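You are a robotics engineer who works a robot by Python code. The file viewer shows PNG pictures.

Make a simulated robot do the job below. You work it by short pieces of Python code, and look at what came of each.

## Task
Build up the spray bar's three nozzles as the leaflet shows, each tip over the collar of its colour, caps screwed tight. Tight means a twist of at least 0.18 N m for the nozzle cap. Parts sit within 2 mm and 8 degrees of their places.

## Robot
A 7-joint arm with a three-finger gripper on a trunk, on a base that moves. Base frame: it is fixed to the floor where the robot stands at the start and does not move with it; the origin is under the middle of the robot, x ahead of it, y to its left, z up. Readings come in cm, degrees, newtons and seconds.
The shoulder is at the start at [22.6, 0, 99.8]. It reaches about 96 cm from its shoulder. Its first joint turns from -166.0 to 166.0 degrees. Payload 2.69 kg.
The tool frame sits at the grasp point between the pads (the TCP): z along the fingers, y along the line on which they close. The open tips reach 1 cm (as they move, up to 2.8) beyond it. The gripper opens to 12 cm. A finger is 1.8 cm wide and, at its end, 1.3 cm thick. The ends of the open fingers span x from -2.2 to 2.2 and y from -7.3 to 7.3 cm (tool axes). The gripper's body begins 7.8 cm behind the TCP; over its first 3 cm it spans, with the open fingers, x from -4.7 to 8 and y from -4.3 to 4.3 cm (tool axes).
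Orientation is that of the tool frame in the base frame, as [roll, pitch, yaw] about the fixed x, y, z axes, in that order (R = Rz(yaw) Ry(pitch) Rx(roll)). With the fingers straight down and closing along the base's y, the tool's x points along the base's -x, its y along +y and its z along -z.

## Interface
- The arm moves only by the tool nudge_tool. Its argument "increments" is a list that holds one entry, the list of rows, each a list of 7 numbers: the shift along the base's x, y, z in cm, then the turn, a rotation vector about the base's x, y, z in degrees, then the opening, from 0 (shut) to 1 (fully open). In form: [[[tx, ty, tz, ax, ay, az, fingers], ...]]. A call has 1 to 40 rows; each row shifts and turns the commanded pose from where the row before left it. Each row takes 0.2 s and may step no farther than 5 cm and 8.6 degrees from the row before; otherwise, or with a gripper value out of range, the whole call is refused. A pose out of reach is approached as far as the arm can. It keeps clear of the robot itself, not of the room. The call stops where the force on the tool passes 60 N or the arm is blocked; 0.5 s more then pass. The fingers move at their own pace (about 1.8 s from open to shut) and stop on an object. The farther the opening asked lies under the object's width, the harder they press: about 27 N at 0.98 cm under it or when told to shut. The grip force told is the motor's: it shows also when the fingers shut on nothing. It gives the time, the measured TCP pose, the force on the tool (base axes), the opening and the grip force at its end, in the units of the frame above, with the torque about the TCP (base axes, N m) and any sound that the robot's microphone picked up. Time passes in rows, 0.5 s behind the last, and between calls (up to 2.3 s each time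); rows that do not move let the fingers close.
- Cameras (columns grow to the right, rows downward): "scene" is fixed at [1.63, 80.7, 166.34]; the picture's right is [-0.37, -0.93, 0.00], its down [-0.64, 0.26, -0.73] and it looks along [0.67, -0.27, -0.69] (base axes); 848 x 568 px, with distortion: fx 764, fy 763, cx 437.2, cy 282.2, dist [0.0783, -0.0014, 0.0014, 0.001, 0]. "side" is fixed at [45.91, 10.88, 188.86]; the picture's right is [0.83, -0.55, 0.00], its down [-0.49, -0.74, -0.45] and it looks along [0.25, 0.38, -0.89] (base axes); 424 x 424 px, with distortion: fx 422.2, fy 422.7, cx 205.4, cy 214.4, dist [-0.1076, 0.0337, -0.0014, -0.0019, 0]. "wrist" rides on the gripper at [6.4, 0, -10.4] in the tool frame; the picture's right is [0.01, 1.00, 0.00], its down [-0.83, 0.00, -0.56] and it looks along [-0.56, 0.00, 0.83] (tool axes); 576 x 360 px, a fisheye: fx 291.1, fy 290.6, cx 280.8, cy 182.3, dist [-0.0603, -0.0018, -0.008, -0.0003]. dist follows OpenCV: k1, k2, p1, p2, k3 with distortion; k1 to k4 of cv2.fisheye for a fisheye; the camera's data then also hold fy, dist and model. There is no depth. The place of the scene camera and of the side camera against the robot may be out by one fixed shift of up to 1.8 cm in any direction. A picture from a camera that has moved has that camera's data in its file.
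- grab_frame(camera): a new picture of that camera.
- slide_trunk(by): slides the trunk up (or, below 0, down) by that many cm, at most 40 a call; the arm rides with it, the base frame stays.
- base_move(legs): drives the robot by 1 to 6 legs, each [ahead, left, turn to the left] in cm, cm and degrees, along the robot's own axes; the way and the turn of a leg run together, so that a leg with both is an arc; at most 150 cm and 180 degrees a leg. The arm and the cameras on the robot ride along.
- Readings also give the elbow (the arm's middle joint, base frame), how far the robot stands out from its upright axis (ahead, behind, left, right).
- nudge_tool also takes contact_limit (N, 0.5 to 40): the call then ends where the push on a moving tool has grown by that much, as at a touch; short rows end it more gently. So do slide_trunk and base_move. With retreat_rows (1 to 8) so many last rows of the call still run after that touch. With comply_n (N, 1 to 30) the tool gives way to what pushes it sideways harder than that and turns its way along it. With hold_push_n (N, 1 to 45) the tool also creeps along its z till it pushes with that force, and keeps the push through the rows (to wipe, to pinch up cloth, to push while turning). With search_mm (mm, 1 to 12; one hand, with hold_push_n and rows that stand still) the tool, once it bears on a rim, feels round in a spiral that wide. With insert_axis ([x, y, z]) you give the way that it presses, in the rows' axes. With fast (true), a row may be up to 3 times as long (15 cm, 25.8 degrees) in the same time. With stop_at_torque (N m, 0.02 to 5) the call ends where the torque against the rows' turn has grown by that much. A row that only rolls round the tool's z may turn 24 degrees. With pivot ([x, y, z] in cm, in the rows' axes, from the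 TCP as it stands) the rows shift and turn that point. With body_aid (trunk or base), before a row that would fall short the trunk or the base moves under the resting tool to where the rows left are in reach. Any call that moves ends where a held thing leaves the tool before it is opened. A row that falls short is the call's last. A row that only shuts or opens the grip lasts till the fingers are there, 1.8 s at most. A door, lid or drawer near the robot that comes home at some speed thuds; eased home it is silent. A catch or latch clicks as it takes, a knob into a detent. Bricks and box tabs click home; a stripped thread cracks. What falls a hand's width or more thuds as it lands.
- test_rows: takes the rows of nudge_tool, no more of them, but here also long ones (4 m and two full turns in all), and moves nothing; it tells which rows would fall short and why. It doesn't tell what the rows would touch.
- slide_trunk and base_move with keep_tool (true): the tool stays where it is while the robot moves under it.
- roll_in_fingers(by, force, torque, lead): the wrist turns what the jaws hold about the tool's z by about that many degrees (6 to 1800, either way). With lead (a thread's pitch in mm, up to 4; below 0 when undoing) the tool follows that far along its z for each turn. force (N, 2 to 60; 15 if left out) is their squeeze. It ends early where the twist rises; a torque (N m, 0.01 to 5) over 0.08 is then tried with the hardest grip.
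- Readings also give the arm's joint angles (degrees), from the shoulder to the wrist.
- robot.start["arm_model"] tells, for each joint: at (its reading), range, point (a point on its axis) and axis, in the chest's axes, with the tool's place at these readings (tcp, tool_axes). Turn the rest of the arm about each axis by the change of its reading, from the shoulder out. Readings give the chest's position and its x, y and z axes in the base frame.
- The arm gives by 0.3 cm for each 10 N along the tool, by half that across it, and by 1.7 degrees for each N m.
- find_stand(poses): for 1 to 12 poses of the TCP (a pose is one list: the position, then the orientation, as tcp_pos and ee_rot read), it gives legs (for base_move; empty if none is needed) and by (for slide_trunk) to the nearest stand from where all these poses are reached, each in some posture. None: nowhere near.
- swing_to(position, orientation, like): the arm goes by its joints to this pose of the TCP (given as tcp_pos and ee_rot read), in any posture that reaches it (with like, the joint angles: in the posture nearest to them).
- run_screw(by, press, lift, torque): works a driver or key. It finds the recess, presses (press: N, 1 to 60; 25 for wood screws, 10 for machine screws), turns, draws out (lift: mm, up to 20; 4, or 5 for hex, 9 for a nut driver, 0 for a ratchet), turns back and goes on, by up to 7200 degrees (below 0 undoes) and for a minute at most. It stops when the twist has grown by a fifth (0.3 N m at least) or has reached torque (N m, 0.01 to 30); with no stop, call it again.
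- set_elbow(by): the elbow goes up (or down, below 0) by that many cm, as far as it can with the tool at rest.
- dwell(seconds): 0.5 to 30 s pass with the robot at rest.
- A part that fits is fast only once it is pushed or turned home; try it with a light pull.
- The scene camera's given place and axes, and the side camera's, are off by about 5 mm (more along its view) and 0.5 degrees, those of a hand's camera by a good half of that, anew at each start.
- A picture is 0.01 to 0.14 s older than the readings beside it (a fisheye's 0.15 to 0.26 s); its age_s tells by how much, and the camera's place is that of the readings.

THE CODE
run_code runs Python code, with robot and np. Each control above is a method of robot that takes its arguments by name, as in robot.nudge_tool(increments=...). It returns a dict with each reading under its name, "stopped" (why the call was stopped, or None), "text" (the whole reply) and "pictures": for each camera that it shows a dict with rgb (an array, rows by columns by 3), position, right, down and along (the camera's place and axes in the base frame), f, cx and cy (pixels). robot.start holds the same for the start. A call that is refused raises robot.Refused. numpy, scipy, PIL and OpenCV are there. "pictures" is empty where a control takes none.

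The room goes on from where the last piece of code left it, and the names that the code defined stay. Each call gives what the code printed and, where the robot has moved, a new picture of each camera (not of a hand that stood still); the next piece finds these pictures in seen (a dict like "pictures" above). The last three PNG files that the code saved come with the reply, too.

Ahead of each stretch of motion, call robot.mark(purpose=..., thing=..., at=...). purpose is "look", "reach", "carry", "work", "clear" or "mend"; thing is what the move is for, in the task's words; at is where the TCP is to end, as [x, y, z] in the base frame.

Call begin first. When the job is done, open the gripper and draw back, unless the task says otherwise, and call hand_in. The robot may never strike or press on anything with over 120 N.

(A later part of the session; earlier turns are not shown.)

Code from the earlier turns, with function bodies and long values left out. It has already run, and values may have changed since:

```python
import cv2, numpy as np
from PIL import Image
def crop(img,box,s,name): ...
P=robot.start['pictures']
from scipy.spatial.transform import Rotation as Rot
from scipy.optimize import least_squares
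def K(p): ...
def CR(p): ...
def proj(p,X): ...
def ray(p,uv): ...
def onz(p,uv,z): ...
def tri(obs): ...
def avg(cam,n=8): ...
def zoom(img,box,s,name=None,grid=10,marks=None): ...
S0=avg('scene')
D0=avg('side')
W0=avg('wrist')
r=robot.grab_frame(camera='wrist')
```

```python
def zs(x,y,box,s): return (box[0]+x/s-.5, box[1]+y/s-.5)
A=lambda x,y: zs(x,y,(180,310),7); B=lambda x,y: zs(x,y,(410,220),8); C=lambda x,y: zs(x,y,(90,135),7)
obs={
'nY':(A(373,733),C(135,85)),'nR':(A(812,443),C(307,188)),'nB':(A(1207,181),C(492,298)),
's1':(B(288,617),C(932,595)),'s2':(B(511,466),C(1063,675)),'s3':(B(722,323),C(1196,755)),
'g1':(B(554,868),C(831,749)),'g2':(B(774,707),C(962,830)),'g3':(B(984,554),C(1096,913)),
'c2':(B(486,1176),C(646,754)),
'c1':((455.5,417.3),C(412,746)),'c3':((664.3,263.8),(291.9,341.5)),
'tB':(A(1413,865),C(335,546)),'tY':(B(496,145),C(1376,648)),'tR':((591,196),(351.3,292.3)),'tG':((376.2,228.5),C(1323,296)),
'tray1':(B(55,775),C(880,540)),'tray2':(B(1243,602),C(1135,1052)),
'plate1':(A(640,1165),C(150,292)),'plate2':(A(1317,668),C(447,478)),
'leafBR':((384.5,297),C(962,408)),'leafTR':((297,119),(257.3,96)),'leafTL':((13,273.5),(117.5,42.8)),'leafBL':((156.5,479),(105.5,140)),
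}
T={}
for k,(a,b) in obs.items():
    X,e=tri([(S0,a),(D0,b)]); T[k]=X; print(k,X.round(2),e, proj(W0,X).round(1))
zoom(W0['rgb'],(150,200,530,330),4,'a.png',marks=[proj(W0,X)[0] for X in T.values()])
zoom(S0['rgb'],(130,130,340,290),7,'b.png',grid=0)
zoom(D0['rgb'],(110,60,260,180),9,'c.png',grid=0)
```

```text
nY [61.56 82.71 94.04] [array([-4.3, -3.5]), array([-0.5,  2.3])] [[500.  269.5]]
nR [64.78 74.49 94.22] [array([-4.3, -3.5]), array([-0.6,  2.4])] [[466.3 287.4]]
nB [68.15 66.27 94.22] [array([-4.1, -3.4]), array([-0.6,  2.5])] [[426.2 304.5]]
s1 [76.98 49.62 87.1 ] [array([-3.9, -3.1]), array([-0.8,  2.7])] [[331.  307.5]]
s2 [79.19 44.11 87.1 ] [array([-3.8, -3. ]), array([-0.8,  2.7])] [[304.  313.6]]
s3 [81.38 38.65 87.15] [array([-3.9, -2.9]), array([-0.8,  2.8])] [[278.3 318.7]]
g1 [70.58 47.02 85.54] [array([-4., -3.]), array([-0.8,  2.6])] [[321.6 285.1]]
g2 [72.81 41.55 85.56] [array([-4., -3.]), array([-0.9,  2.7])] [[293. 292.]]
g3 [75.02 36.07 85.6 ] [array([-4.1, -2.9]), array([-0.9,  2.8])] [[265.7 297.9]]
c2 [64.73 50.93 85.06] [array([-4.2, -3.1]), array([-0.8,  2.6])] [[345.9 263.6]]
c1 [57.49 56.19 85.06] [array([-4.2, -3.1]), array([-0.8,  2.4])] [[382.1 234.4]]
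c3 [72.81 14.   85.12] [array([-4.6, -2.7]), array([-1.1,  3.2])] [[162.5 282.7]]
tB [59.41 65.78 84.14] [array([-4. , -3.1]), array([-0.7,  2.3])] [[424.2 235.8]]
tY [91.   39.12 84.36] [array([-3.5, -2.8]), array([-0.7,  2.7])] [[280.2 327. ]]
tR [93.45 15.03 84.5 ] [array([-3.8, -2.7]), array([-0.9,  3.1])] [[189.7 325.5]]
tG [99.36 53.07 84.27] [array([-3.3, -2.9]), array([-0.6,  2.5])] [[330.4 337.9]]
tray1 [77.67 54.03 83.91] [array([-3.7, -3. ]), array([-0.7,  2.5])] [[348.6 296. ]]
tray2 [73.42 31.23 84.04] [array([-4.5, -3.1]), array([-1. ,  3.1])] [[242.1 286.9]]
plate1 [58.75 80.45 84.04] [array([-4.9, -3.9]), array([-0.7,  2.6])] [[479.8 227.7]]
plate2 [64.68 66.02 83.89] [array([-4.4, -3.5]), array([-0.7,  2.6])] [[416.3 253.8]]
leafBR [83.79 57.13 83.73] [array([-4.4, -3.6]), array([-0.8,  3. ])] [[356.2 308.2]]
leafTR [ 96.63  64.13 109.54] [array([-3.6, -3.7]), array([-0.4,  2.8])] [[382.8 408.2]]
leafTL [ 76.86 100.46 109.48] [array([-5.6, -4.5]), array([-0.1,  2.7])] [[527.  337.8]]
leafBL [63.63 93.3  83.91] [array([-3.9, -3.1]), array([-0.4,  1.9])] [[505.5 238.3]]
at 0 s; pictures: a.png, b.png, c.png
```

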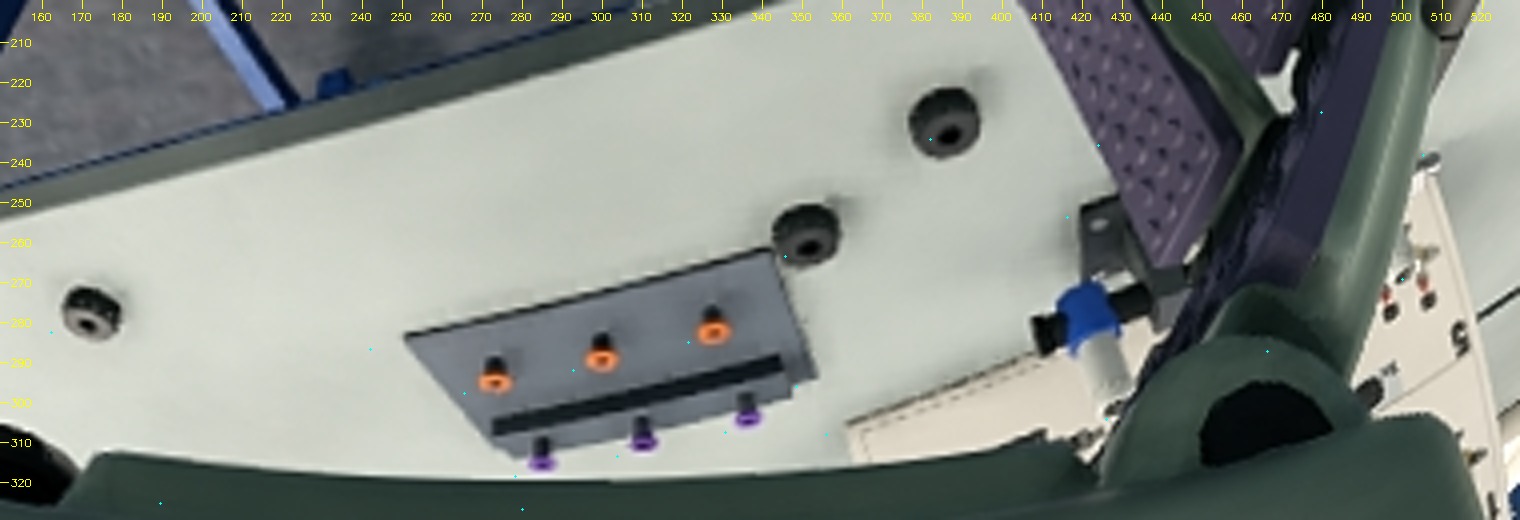

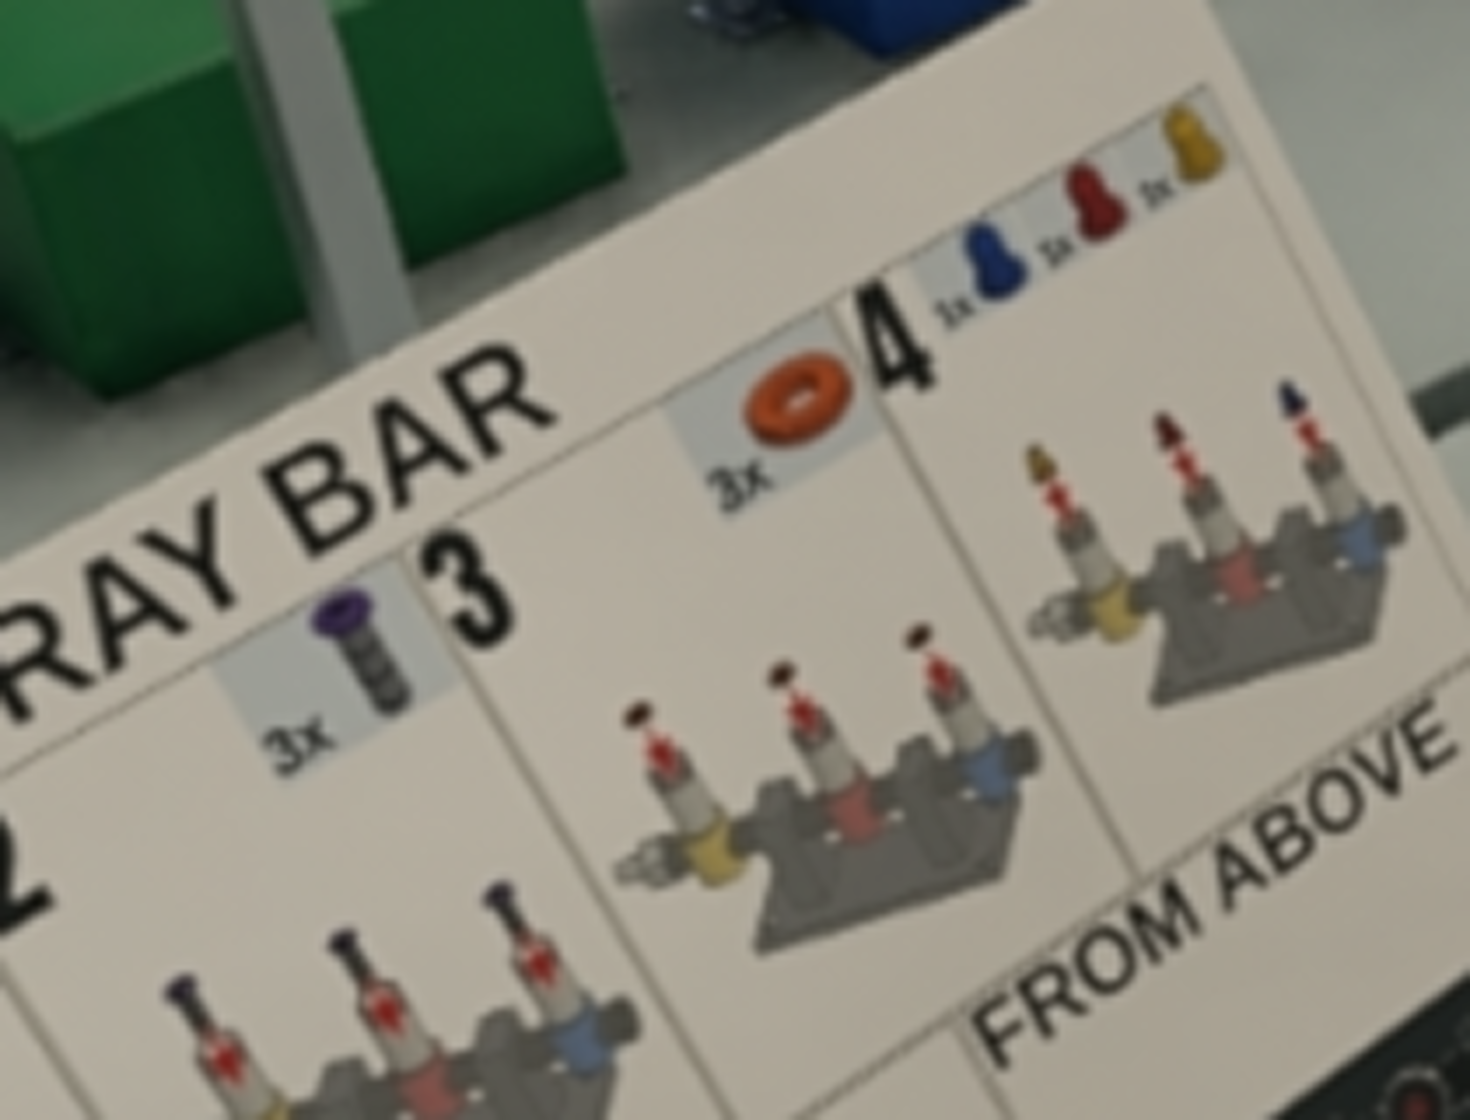

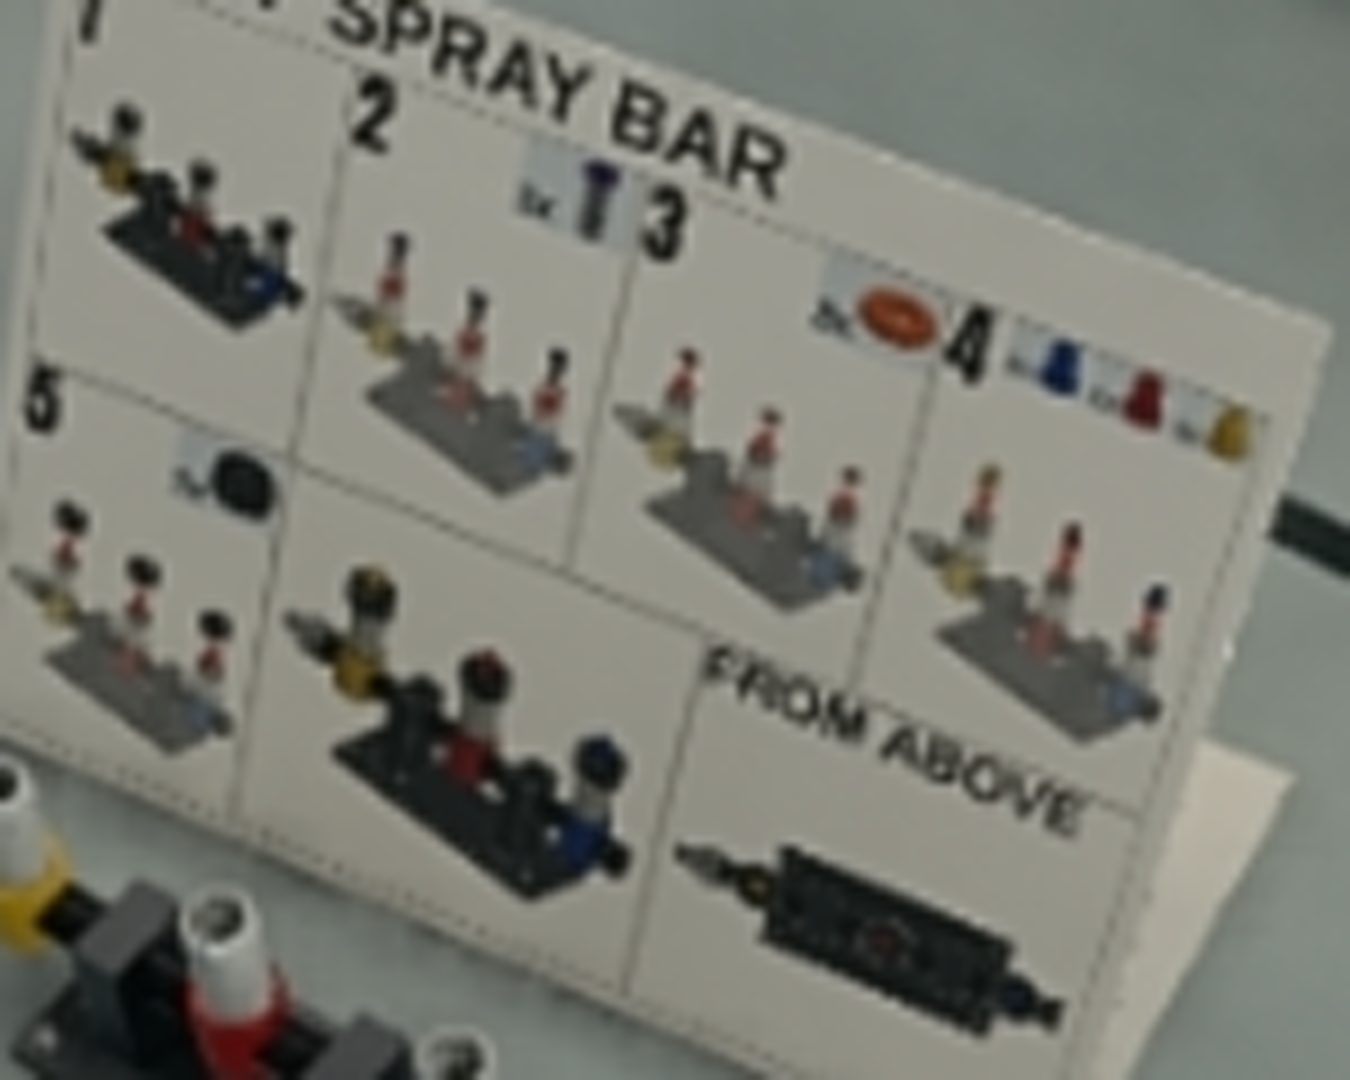

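```python
Wz=lambda x,y: zs(x,y,(150,200),4)
wobs={'s1':Wz(748,417),'s2':Wz(643,442),'s3':Wz(542,463),'g1':Wz(714,333),'g2':Wz(602,360),'g3':Wz(496,383),'c1':Wz(949,135),'c2':Wz(809,247),'c3':Wz(87,324),'tray1':Wz(817,378),'tray2':Wz(404,335),'plate2':Wz(1080,206),'leafBR':Wz(848,424)}
def adj(p,v,local=False):
    q=dict(p); M=CR(p)
    if local:
        q['position']=p['position']+v[:3]@M; M2=Rot.from_rotvec(np.radians(v[3:6])).as_matrix()@M
    else:
        q['position']=p['position']+v[:3]; M2=M@Rot.from_rotvec(np.radians(v[3:6])).as_matrix().T
    q['right'],q['down'],q['along']=M2; return q
names=list(obs)
def res(x):
    sh=x[:3]; s=adj(S0,x[3:9]+np.r_[sh,0,0,0]); d=adj(D0,x[9:15]+np.r_[sh,0,0,0]); w=adj(W0,x[15:21],True)
    X=x[21:].reshape(-1,3); r=[sh/1.0,x[3:6]/.5,x[6:9]/.4,x[9:12]/.5,x[12:15]/.4,x[15:18]/.2,x[18:21]/.2]
    r.append(((proj(s,X)-np.array([obs[k][0] for k in names]))/.5).ravel())
    r.append(((proj(d,X)-np.array([obs[k][1] for k in names]))/.5).ravel())
    idx=[names.index(k) for k in wobs]
    r.append(((proj(w,X[idx])-np.array(list(wobs.values())))/.5).ravel())
    zz=[X[names.index(k),2] for k in('c1','c2','c3')]; r.append((zz-np.mean(zz))/.03)
    zz=[X[names.index(k),2] for k in('tB','tY','tR','tG')]; r.append((zz-np.mean(zz))/.1)
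    return np.concatenate(r)
sol=least_squares(res,np.r_[np.zeros(21),np.array([T[k] for k in names]).ravel()])
print(sol.x[:21].round(2),sol.cost)
T={k:v for k,v in zip(names,sol.x[21:].reshape(-1,3))}
for k in T: print(k,T[k].round(2))
S1=adj(S0,sol.x[3:9]+np.r_[sol.x[:3],0,0,0]); D1=adj(D0,sol.x[9:15]+np.r_[sol.x[:3],0,0,0])
zt=T['leafBR'][2]
print('edge',onz(S1,[(397,567),(600,389),(788,222),(517,96)],zt).round(1))
print(onz(D1,[(0,177),(200,310),(370,423)],zt).round(1))
poses=[list(T[k]+[0,0,dz])+[180,0,202] for k,dz in[('nY',2),('nY',10),('nB',2),('tR',2),('tY',2),('c3',2),('c1',2),('g1',2),('s3',2)]]
print(robot.find_stand(poses=[[float(v) for v in p] for p in poses])['text'])
```

```text
[ 0.49  0.92 -0.54  0.2   0.33  0.06  0.41 -0.18  0.29 -0.08 -0.1  -0.2
 -0.06  0.02 -0.09 -0.04 -0.   -0.03  0.03  0.15  0.11] 12.01184216127459
nY [62.65 84.45 92.72]
nR [65.89 76.16 92.88]
nB [69.3  67.87 92.85]
s1 [78.33 51.1  85.46]
s2 [80.57 45.55 85.47]
s3 [82.79 40.04 85.5 ]
g1 [71.81 48.48 84.06]
g2 [74.08 42.96 84.03]
g3 [76.31 37.45 84.05]
c2 [65.92 52.4  83.51]
c1 [58.65 57.68 83.52]
c3 [74.08 15.17 83.51]
tB [60.53 67.4  82.65]
tY [92.57 40.56 82.65]
tR [95.11 16.18 82.65]
tG [101.    54.7   82.64]
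tray1 [78.98 55.59 82.43]
tray2 [74.73 32.54 82.28]
plate1 [59.81 82.17 82.5 ]
plate2 [65.84 67.63 82.27]
leafBR [85.05 58.74 82.23]
leafTR [ 98.07  65.77 108.27]
leafTL [ 77.99 102.34 108.37]
leafBL [64.82 95.26 82.43]
edge [[ 42.9  71.5  82.2]
 [ 56.6  37.   82.2]
 [ 76.4 -10.9  82.2]
 [132.5  12.6  82.2]]
[[ 31.7 101.2  82.2]
 [ 60.   34.6  82.2]
 [ 77.9 -10.3  82.2]]
legs: [[22.5, 30.0, 0.0], [0.0, 0.0, 15.0]]
by: 0.0
at 0 s; pictures: scene, wrist, side
```

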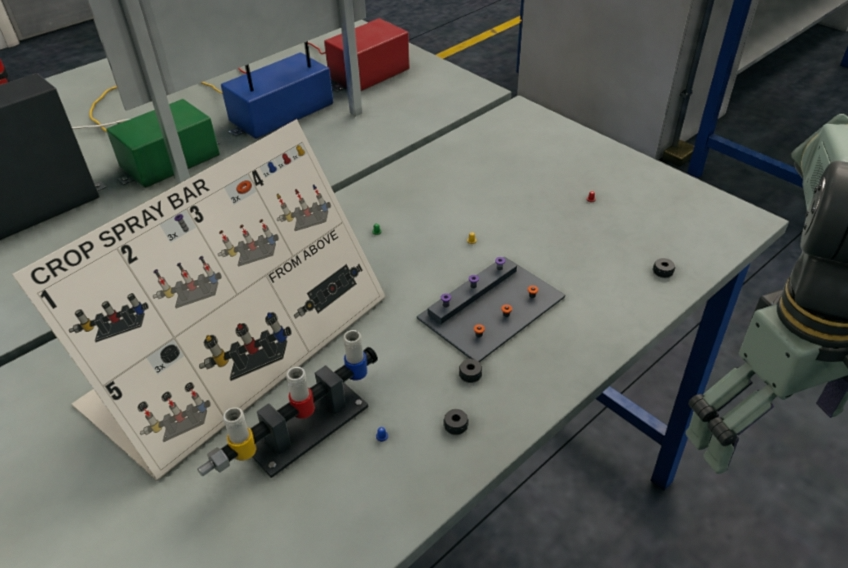

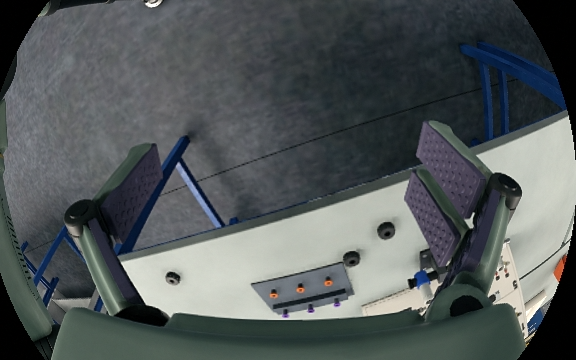

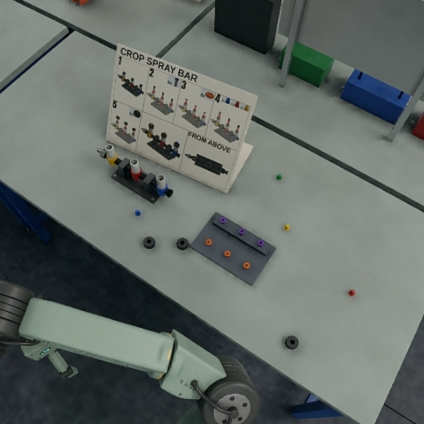

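```python
def test_stand(n,u,h=22):
    c,s=np.cos(np.radians(h)),np.sin(np.radians(h)); Rb=np.array([[c,-s,0],[s,c,0],[0,0,1]])
    b=Rb@[n,u,0]
    seq=[('s1',8),('s1',2),('s1',15),('nY',8),('nY',2),('nY',8),('s3',15),('s3',2),('g1',15),('g1',2),('tR',10),('tR',2),('tR',15),('nR',8),('tY',15),('tY',2),('tY',15),('nY',8),('tB',15),('tB',2),('c1',10),('c1',1),('c1',15),('c3',15),('c3',1),('c3',15),('nB',8)]
    cur=np.array(robot.start['tcp_pos']); rows=[]
    for k,dz in seq:
        X=Rb.T@(T[k]+[0,0,dz]-b); rows.append([float(v) for v in X-cur]+[0,0,0,.3]); cur=X
    out=[]
    try: return robot.test_rows(increments=[rows[:14]])['text'], robot.test_rows(increments=[[list(map(float,np.sum([r[:6] for r in rows[:14]],0)))+[.3]]+rows[14:]])['text']
    except robot.Refused as e: return str(e)
for n in(24,28,32): print(n,test_stand(n,19))
```

```text
24 ('would fall short: row 11, 12, 13, 14 (row 11: joint 7 at its end (1 is at the shoulder); short by 6.6 cm and 1.0 degrees; another posture of the arm reaches the last pose; with body_aid the robot looks for a place from which the rows are in reach)', 'every row is in reach')
28 ('would fall short: row 11, 12, 13, 14 (row 11: joint 6, 7 at its end (1 is at the shoulder); short by 5.7 cm and 0.0 degrees; another posture of the arm reaches the last pose; with body_aid the robot looks for a place from which the rows are in reach)', 'every row is in reach')
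32 ('would fall short: row 11, 12, 13, 14 (row 11: joint 6, 7 at its end (1 is at the shoulder); short by 4.5 cm and 1.0 degrees; another posture of the arm reaches the last pose; with body_aid the robot looks for a place from which the rows are in reach)', 'would fall short: row 9 (row 9: joint 4 at its end (1 is at the shoulder); short by 3.0 cm and 0.0 degrees; another posture of the arm reaches the last pose; with body_aid the robot looks for a place from which the rows are in reach)')
at 0 s; pictures: scene, wrist, side
```

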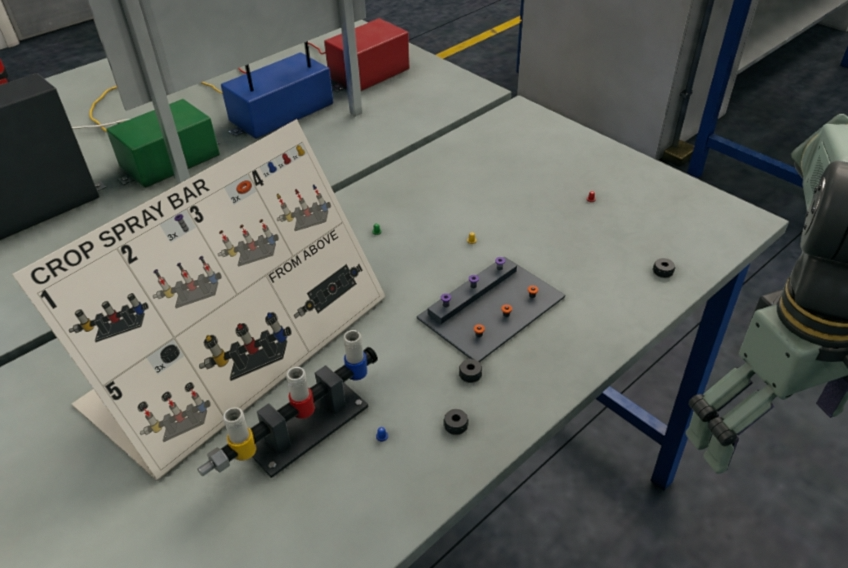

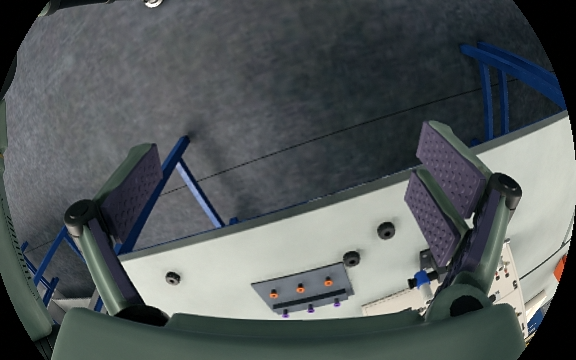

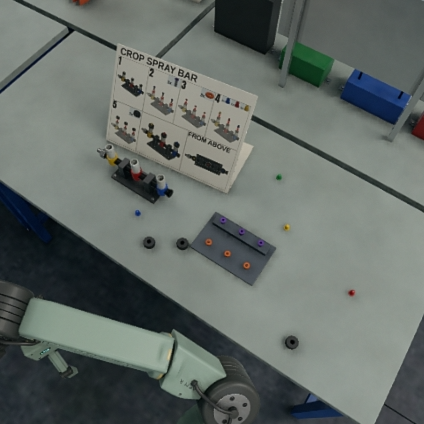

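```python
def test_stand(n,u,h=22):
    c,s=np.cos(np.radians(h)),np.sin(np.radians(h)); Rb=np.array([[c,-s,0],[s,c,0],[0,0,1]])
    b=Rb@[n,u,0]
    seq=[('s1',8,0),('s1',2,0),('s1',15,0),('nY',8,0),('nY',2,0),('nY',8,0),('s3',15,0),('s3',2,0),('g3',15,0),('g3',2,0),('tR',10,-20),('tR',2,-20),('tR',15,-20),('nR',8,0),('tY',15,0),('tY',2,0),('tY',15,0),('nY',8,0),('tB',15,0),('tB',2,0),('c1',10,0),('c1',1,0),('c1',15,0),('c3',15,-20),('c3',1,-20),('c3',15,-20),('nB',8,0)]
    cur=np.array(robot.start['tcp_pos']); rows=[]; cy=0
    for k,dz,yw in seq:
        X=Rb.T@(T[k]+[0,0,dz]-b); rows.append([float(v) for v in X-cur]+[0,0,yw-h-cy,.3]); cur=X; cy=yw-h
    try: return robot.test_rows(increments=[rows[:14]])['text'], robot.test_rows(increments=[[list(map(float,np.sum([r[:6] for r in rows[:14]],0)))+[.3]]+rows[14:]])['text']
    except robot.Refused as e: return str(e)
for n in(22,26,29): print(n,test_stand(n,19))
Image.fromarray(np.zeros((8,8,3),np.uint8)).save('a.png')
```

```text
22 ('every row is in reach', 'every row is in reach')
26 ('every row is in reach', 'every row is in reach')
29 ('every row is in reach', 'every row is in reach')
at 0 s; pictures: scene, wrist, side, a.png
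```

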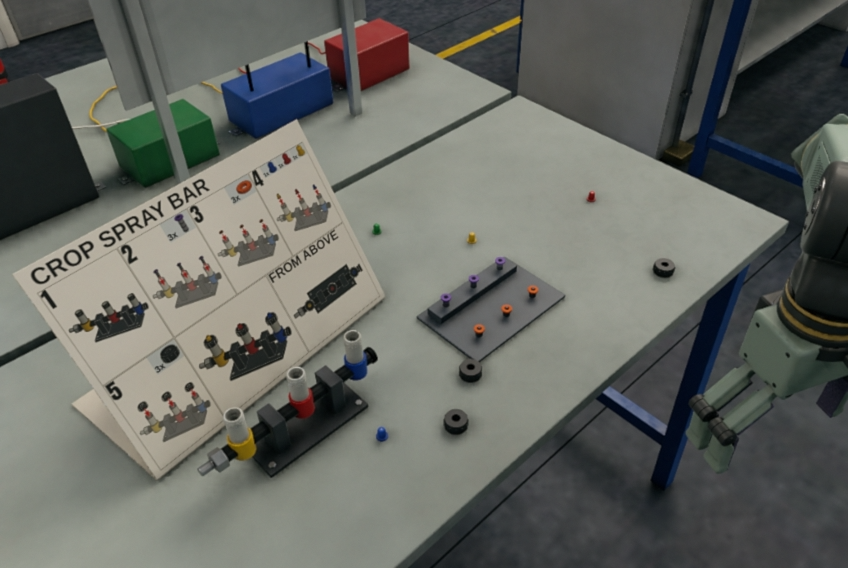

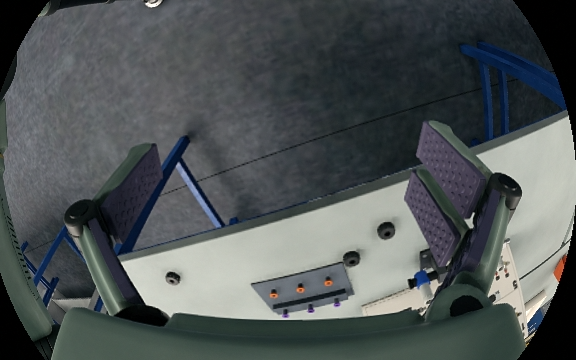

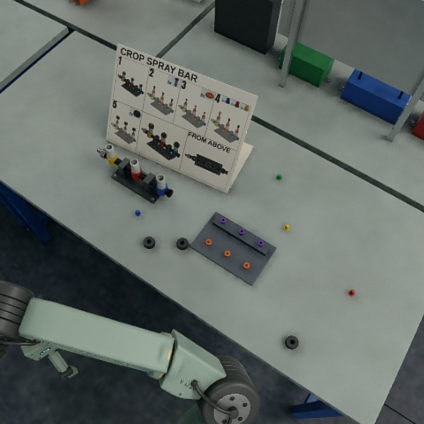

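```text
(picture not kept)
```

```python
LOG=[]
def show(r):
    print({k:r.get(k) for k in('stopped','time','tcp_pos','ee_rot','force','torque','opening','grasp_force','joint angles','elbow','robot x, y, heading','chest position')})
    ex=[k for k in r if k not in robot.start]
    for k in ex: print('  ',k,r[k])
robot.mark(purpose='reach',thing='strainer (stand at the table)',at=[31.2,75.1,108.4])
last=robot.base_move(legs=[[22.0,23.8,22.0]]); print(last['text'])
V={}
def snap(name,cams=('wrist','scene'),n=4):
    V[name]={c:avg(c,n) for c in cams}; V[name]['r']={k:v for k,v in last.items() if k!='pictures'}
    return V[name]
snap('stand',('wrist','scene','side'))
zoom(V['stand']['wrist']['rgb'],(0,0,576,360),2,'a.png',grid=50,marks=proj(V['stand']['wrist'],list(T.values())))
```

```text
time: 2.5
tcp_pos: [30.2, 73.96, 108.47]
ee_rot: [-179.9, -0.1, -157.4]
force: [-0.7, -0.1, 1.2]
torque: [0.03, -0.02, 0.0]
opening: 11.99
grasp_force: 0.1
joint angles: [-19.6, 114.7, -58.8, 101.2, -57.2, 112.4, -45.6]
elbow: [59.04, 58.44, 116.69]
trunk travel left (down, up): [-57.5, 3.8]
robot x, y, heading: [16.4, 25.93, 22.5]
stands out: [58.9, 30.6, 47.0, 30.6]
chest position: [27.93, 31.07, 99.91]
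chest axes: [[0.9237, 0.3832, 0.0004], [-0.3832, 0.9237, 0.0003], [-0.0002, -0.0004, 1.0]]
at 2 s; pictures: scene, wrist, side, a.png
```

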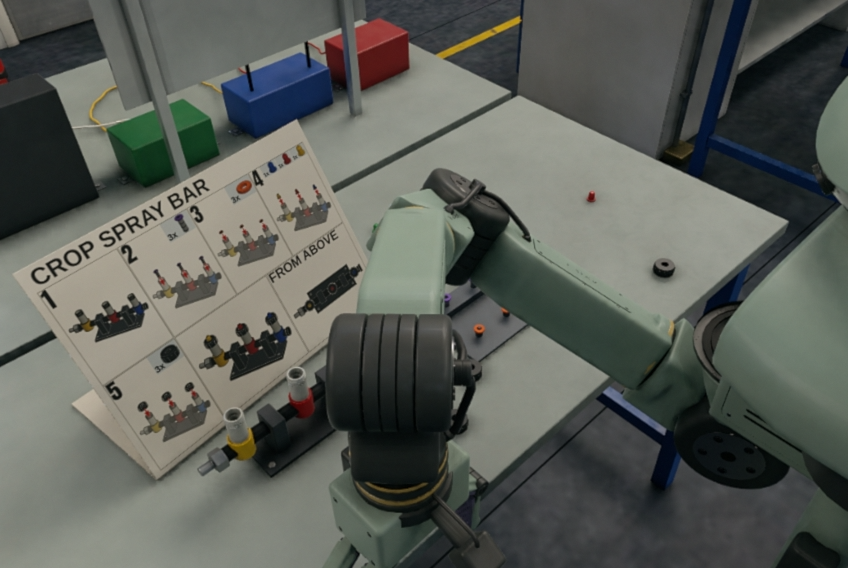

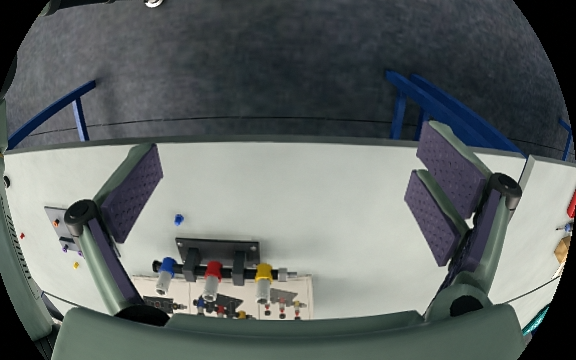

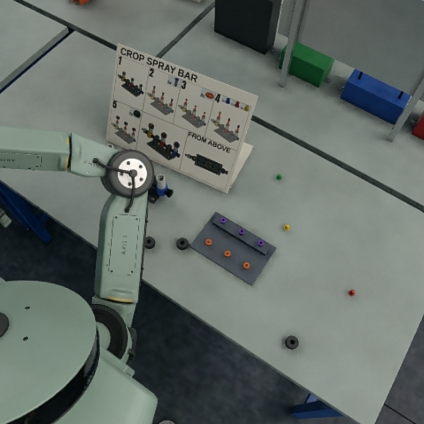

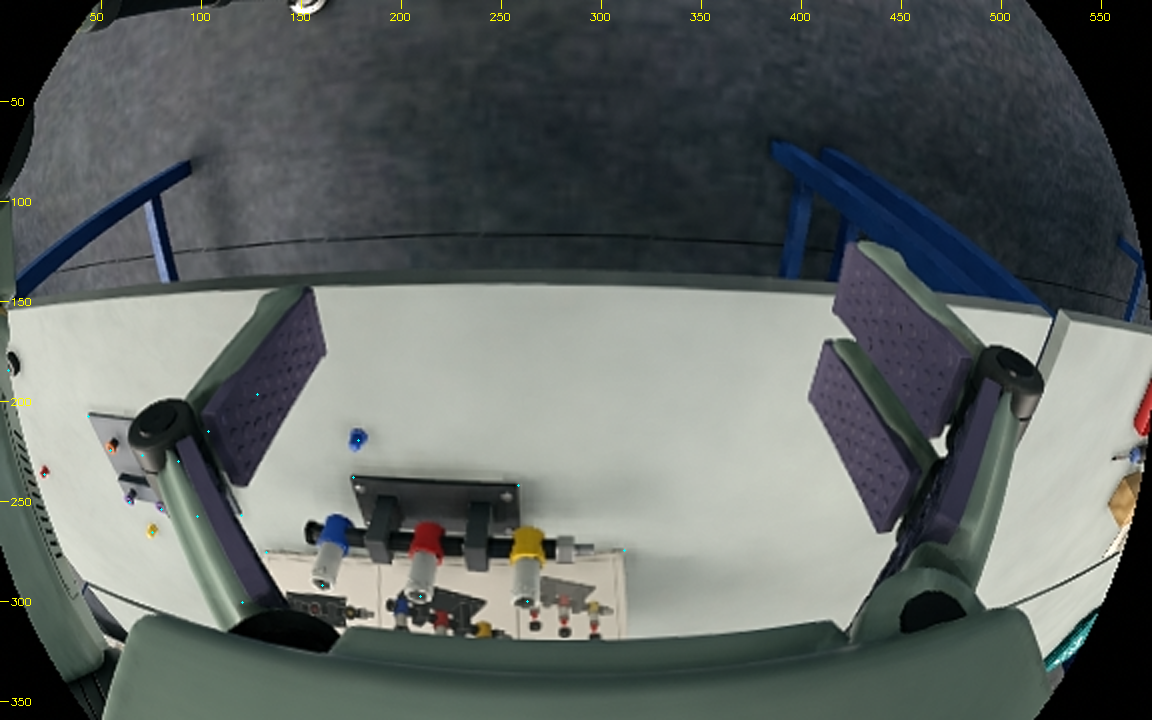

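```python
def Rtool(h): return Rot.from_euler('xyz',[180,0,180+h],degrees=True)
cmd={'p':np.array(last['tcp_pos'],float),'R':Rot.from_euler('xyz',last['ee_rot'],degrees=True),'g':1.0}
def plan(wps,h=None,g=None,v=3.6,rnd=3.0,nmin=2,gspan=(0,1),hspan=(0,1),R=None):
    P=[cmd['p']]+[np.array(w,float) for w in wps]
    pts=[P[0]]
    for i in range(1,len(P)-1):
        a,b,c=P[i-1],P[i],P[i+1]; l1=np.linalg.norm(b-a); l2=np.linalg.norm(c-b)
        r1=min(rnd,l1*.49); r2=min(rnd,l2*.49)
        p0=b+(a-b)/max(l1,1e-9)*r1; p2=b+(c-b)/max(l2,1e-9)*r2
        for t in np.linspace(0,1,12): pts.append((1-t)**2*p0+2*t*(1-t)*b+t*t*p2)
    pts.append(P[-1]); pts=np.array(pts)
    s=np.r_[0,np.cumsum(np.linalg.norm(np.diff(pts,axis=0),axis=1)+1e-9)]
    R1=R if R is not None else (cmd['R'] if h is None else Rtool(h)); rv=(R1*cmd['R'].inv()).as_rotvec(degrees=True)
    n=int(max(nmin,np.ceil(s[-1]/v+1.5) if s[-1]>1.5 else nmin,np.ceil(np.linalg.norm(rv)/6.5/(hspan[1]-hspan[0]))+1))
    w=np.minimum(np.minimum(np.arange(n)+.7,np.arange(n)[::-1]+.5)/2.2,1.); f=np.r_[0,np.cumsum(w)/w.sum()]
    Q=np.c_[[np.interp(f*s[-1],s,pts[:,i]) for i in range(3)]].T
    g1=cmd['g'] if g is None else g
    fh=np.clip((f-hspan[0])/(hspan[1]-hspan[0]),0,1); fg=np.clip((f-gspan[0])/(gspan[1]-gspan[0]),0,1)
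    rows=[[float(x) for x in np.r_[Q[i+1]-Q[i],rv*(fh[i+1]-fh[i]),cmd['g']+(g1-cmd['g'])*fg[i+1]]] for i in range(n)]
    return rows,P[-1],R1,g1
def brief(r):
    print('t',r['time'],'stop',r['stopped'],'tcp',r['tcp_pos'],'cmd',cmd['p'].round(2),'rot',r['ee_rot'],'F',r['force'],'Tq',r['torque'],'open',r['opening'],'grip',r['grasp_force'],'J',r['joint angles'])
    ex=[l for l in r['text'].split('\n') if l.split(':')[0] not in robot.start]
    if ex: print('   ',ex)
def go(wps,h=None,g=None,extra={},test=True,**kw):
    global last
    rows,p,R,g1=plan(wps,h,g,**kw)
    if test:
        t=robot.test_rows(increments=[rows])['text']
        if 'every row is in reach' not in t: raise RuntimeError(t)
    last=robot.nudge_tool(increments=[rows],**extra)
    cmd.update(p=p,R=R,g=g1)
    if last['stopped']: cmd['p']=np.array(last['tcp_pos'],float)
    brief(last); LOG.append((cmd['p'].copy(),{k:v for k,v in last.items() if k!='pictures'}))
    return last
robot.mark(purpose='reach',thing='strainer',at=[78.3,51.1,88.0])
go([[60,62,103.5]],h=6,g=.27)
snap('w1',('wrist','scene','side'))
zoom(V['w1']['wrist']['rgb'],(0,0,576,360),3,'a.png',grid=50,marks=proj(V['w1']['wrist'],list(T.values())))
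```

```text
t 5.0 stop None tcp [60.08, 62.21, 103.44] cmd [ 60.   62.  103.5] rot [-179.8, 0.0, -173.8] F [-1.1, -0.3, -1.2] Tq [0.0, -0.01, -0.02] open 3.23 grip 0.0 J [35.7, 109.7, -57.5, 114.8, -56.8, 108.8, -73.2]
    ["joints allow a turn about the tool's z of: [250.0, -100.0]"]
at 5 s; pictures: scene, wrist, side, a.png
```

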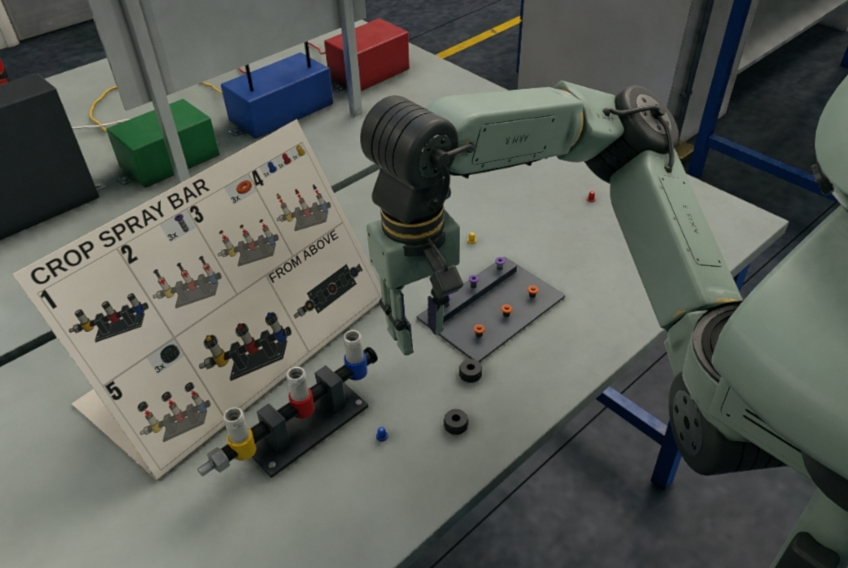

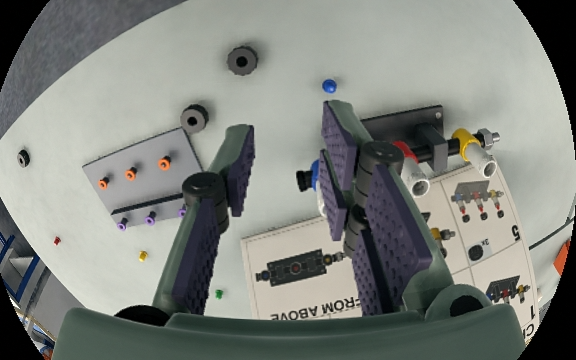

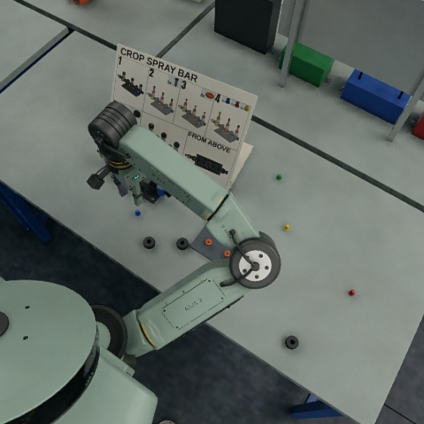

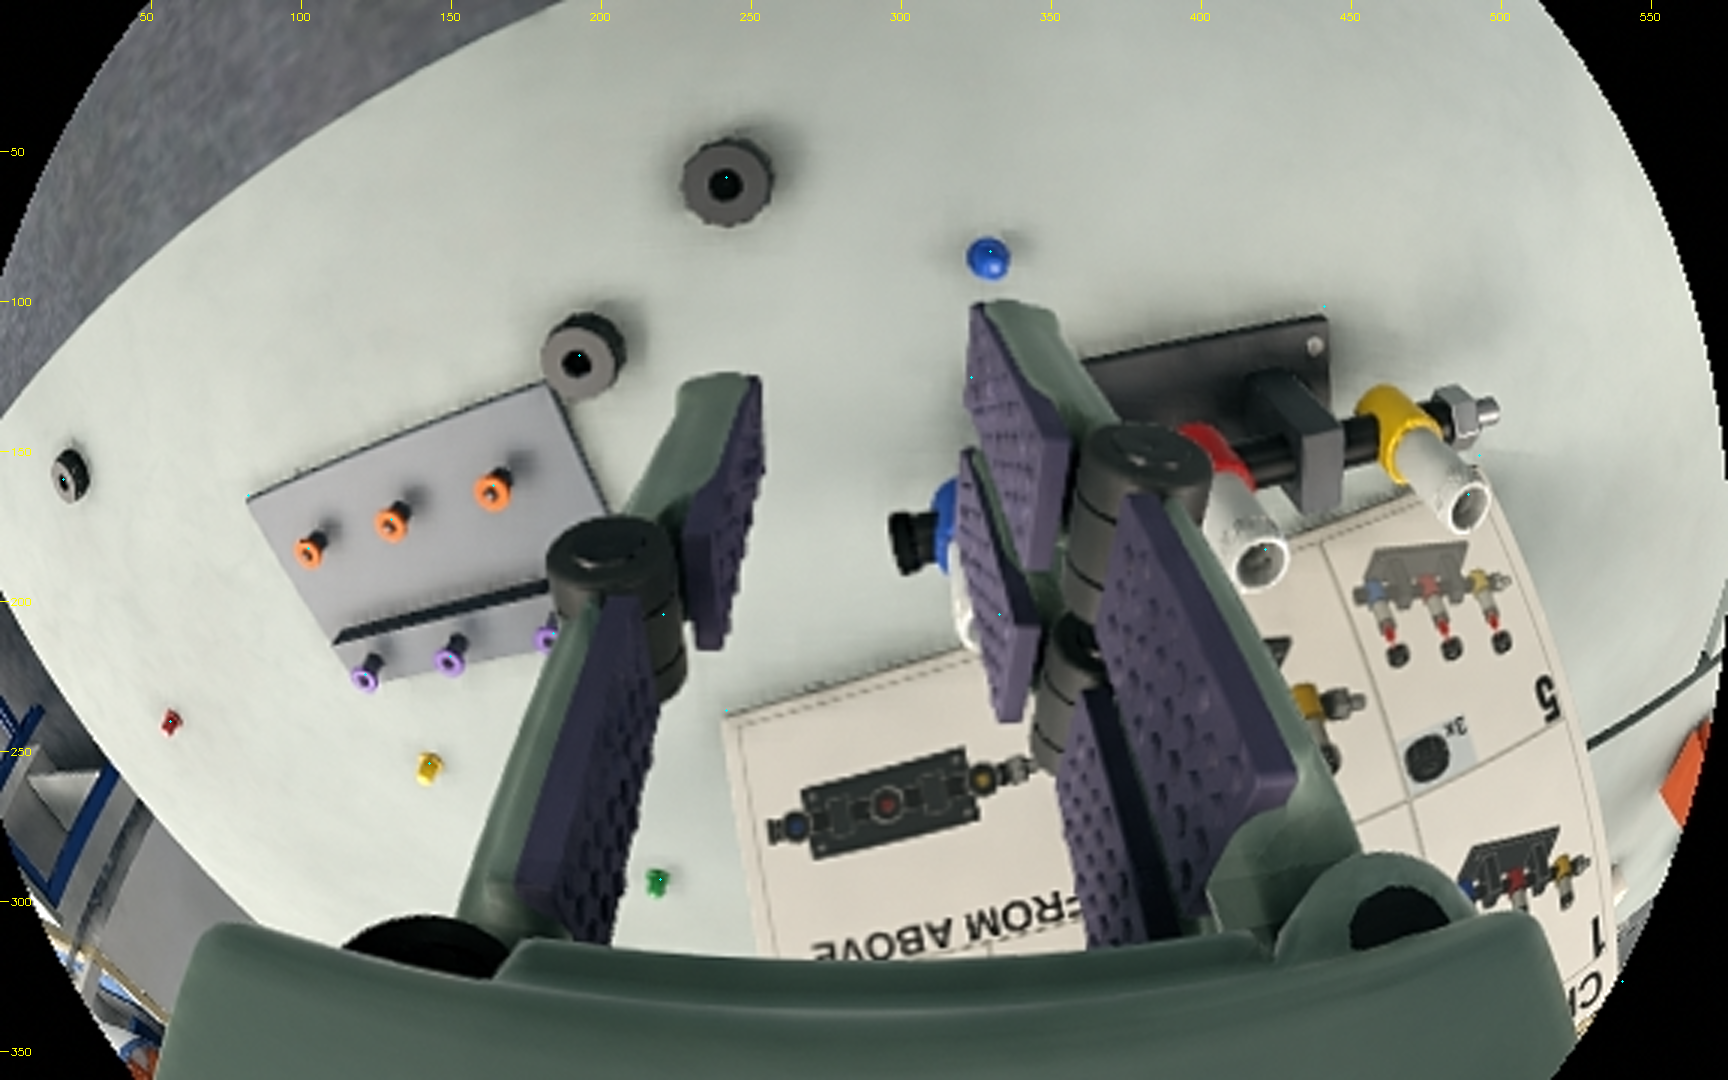

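```python
go([[78.4,51.2,94.5],[78.4,51.2,91.3]],h=0,g=.27)
snap('w2',('wrist','scene','side'))
zoom(V['w2']['wrist']['rgb'],(0,0,576,360),3,'a.png',grid=50,marks=proj(V['w2']['wrist'],list(T.values())))
zoom(V['w2']['wrist']['rgb'],(210,80,370,250),8,'b.png')
zoom(V['w2']['scene']['rgb'],(400,220,520,330),10,'c.png')
```

```text
t 7.3 stop None tcp [78.23, 51.34, 91.27] cmd [78.4 51.2 91.3] rot [-180.0, -0.1, 179.9] F [0.1, -0.4, 0.6] Tq [0.0, 0.0, 0.02] open 3.23 grip 0.1 J [58.1, 102.6, -75.6, 110.8, -72.8, 98.7, -101.8]
    ["joints allow a turn about the tool's z of: [280.0, -70.0]"]
at 7 s; pictures: scene, wrist, side, a.png, b.png, c.png
```

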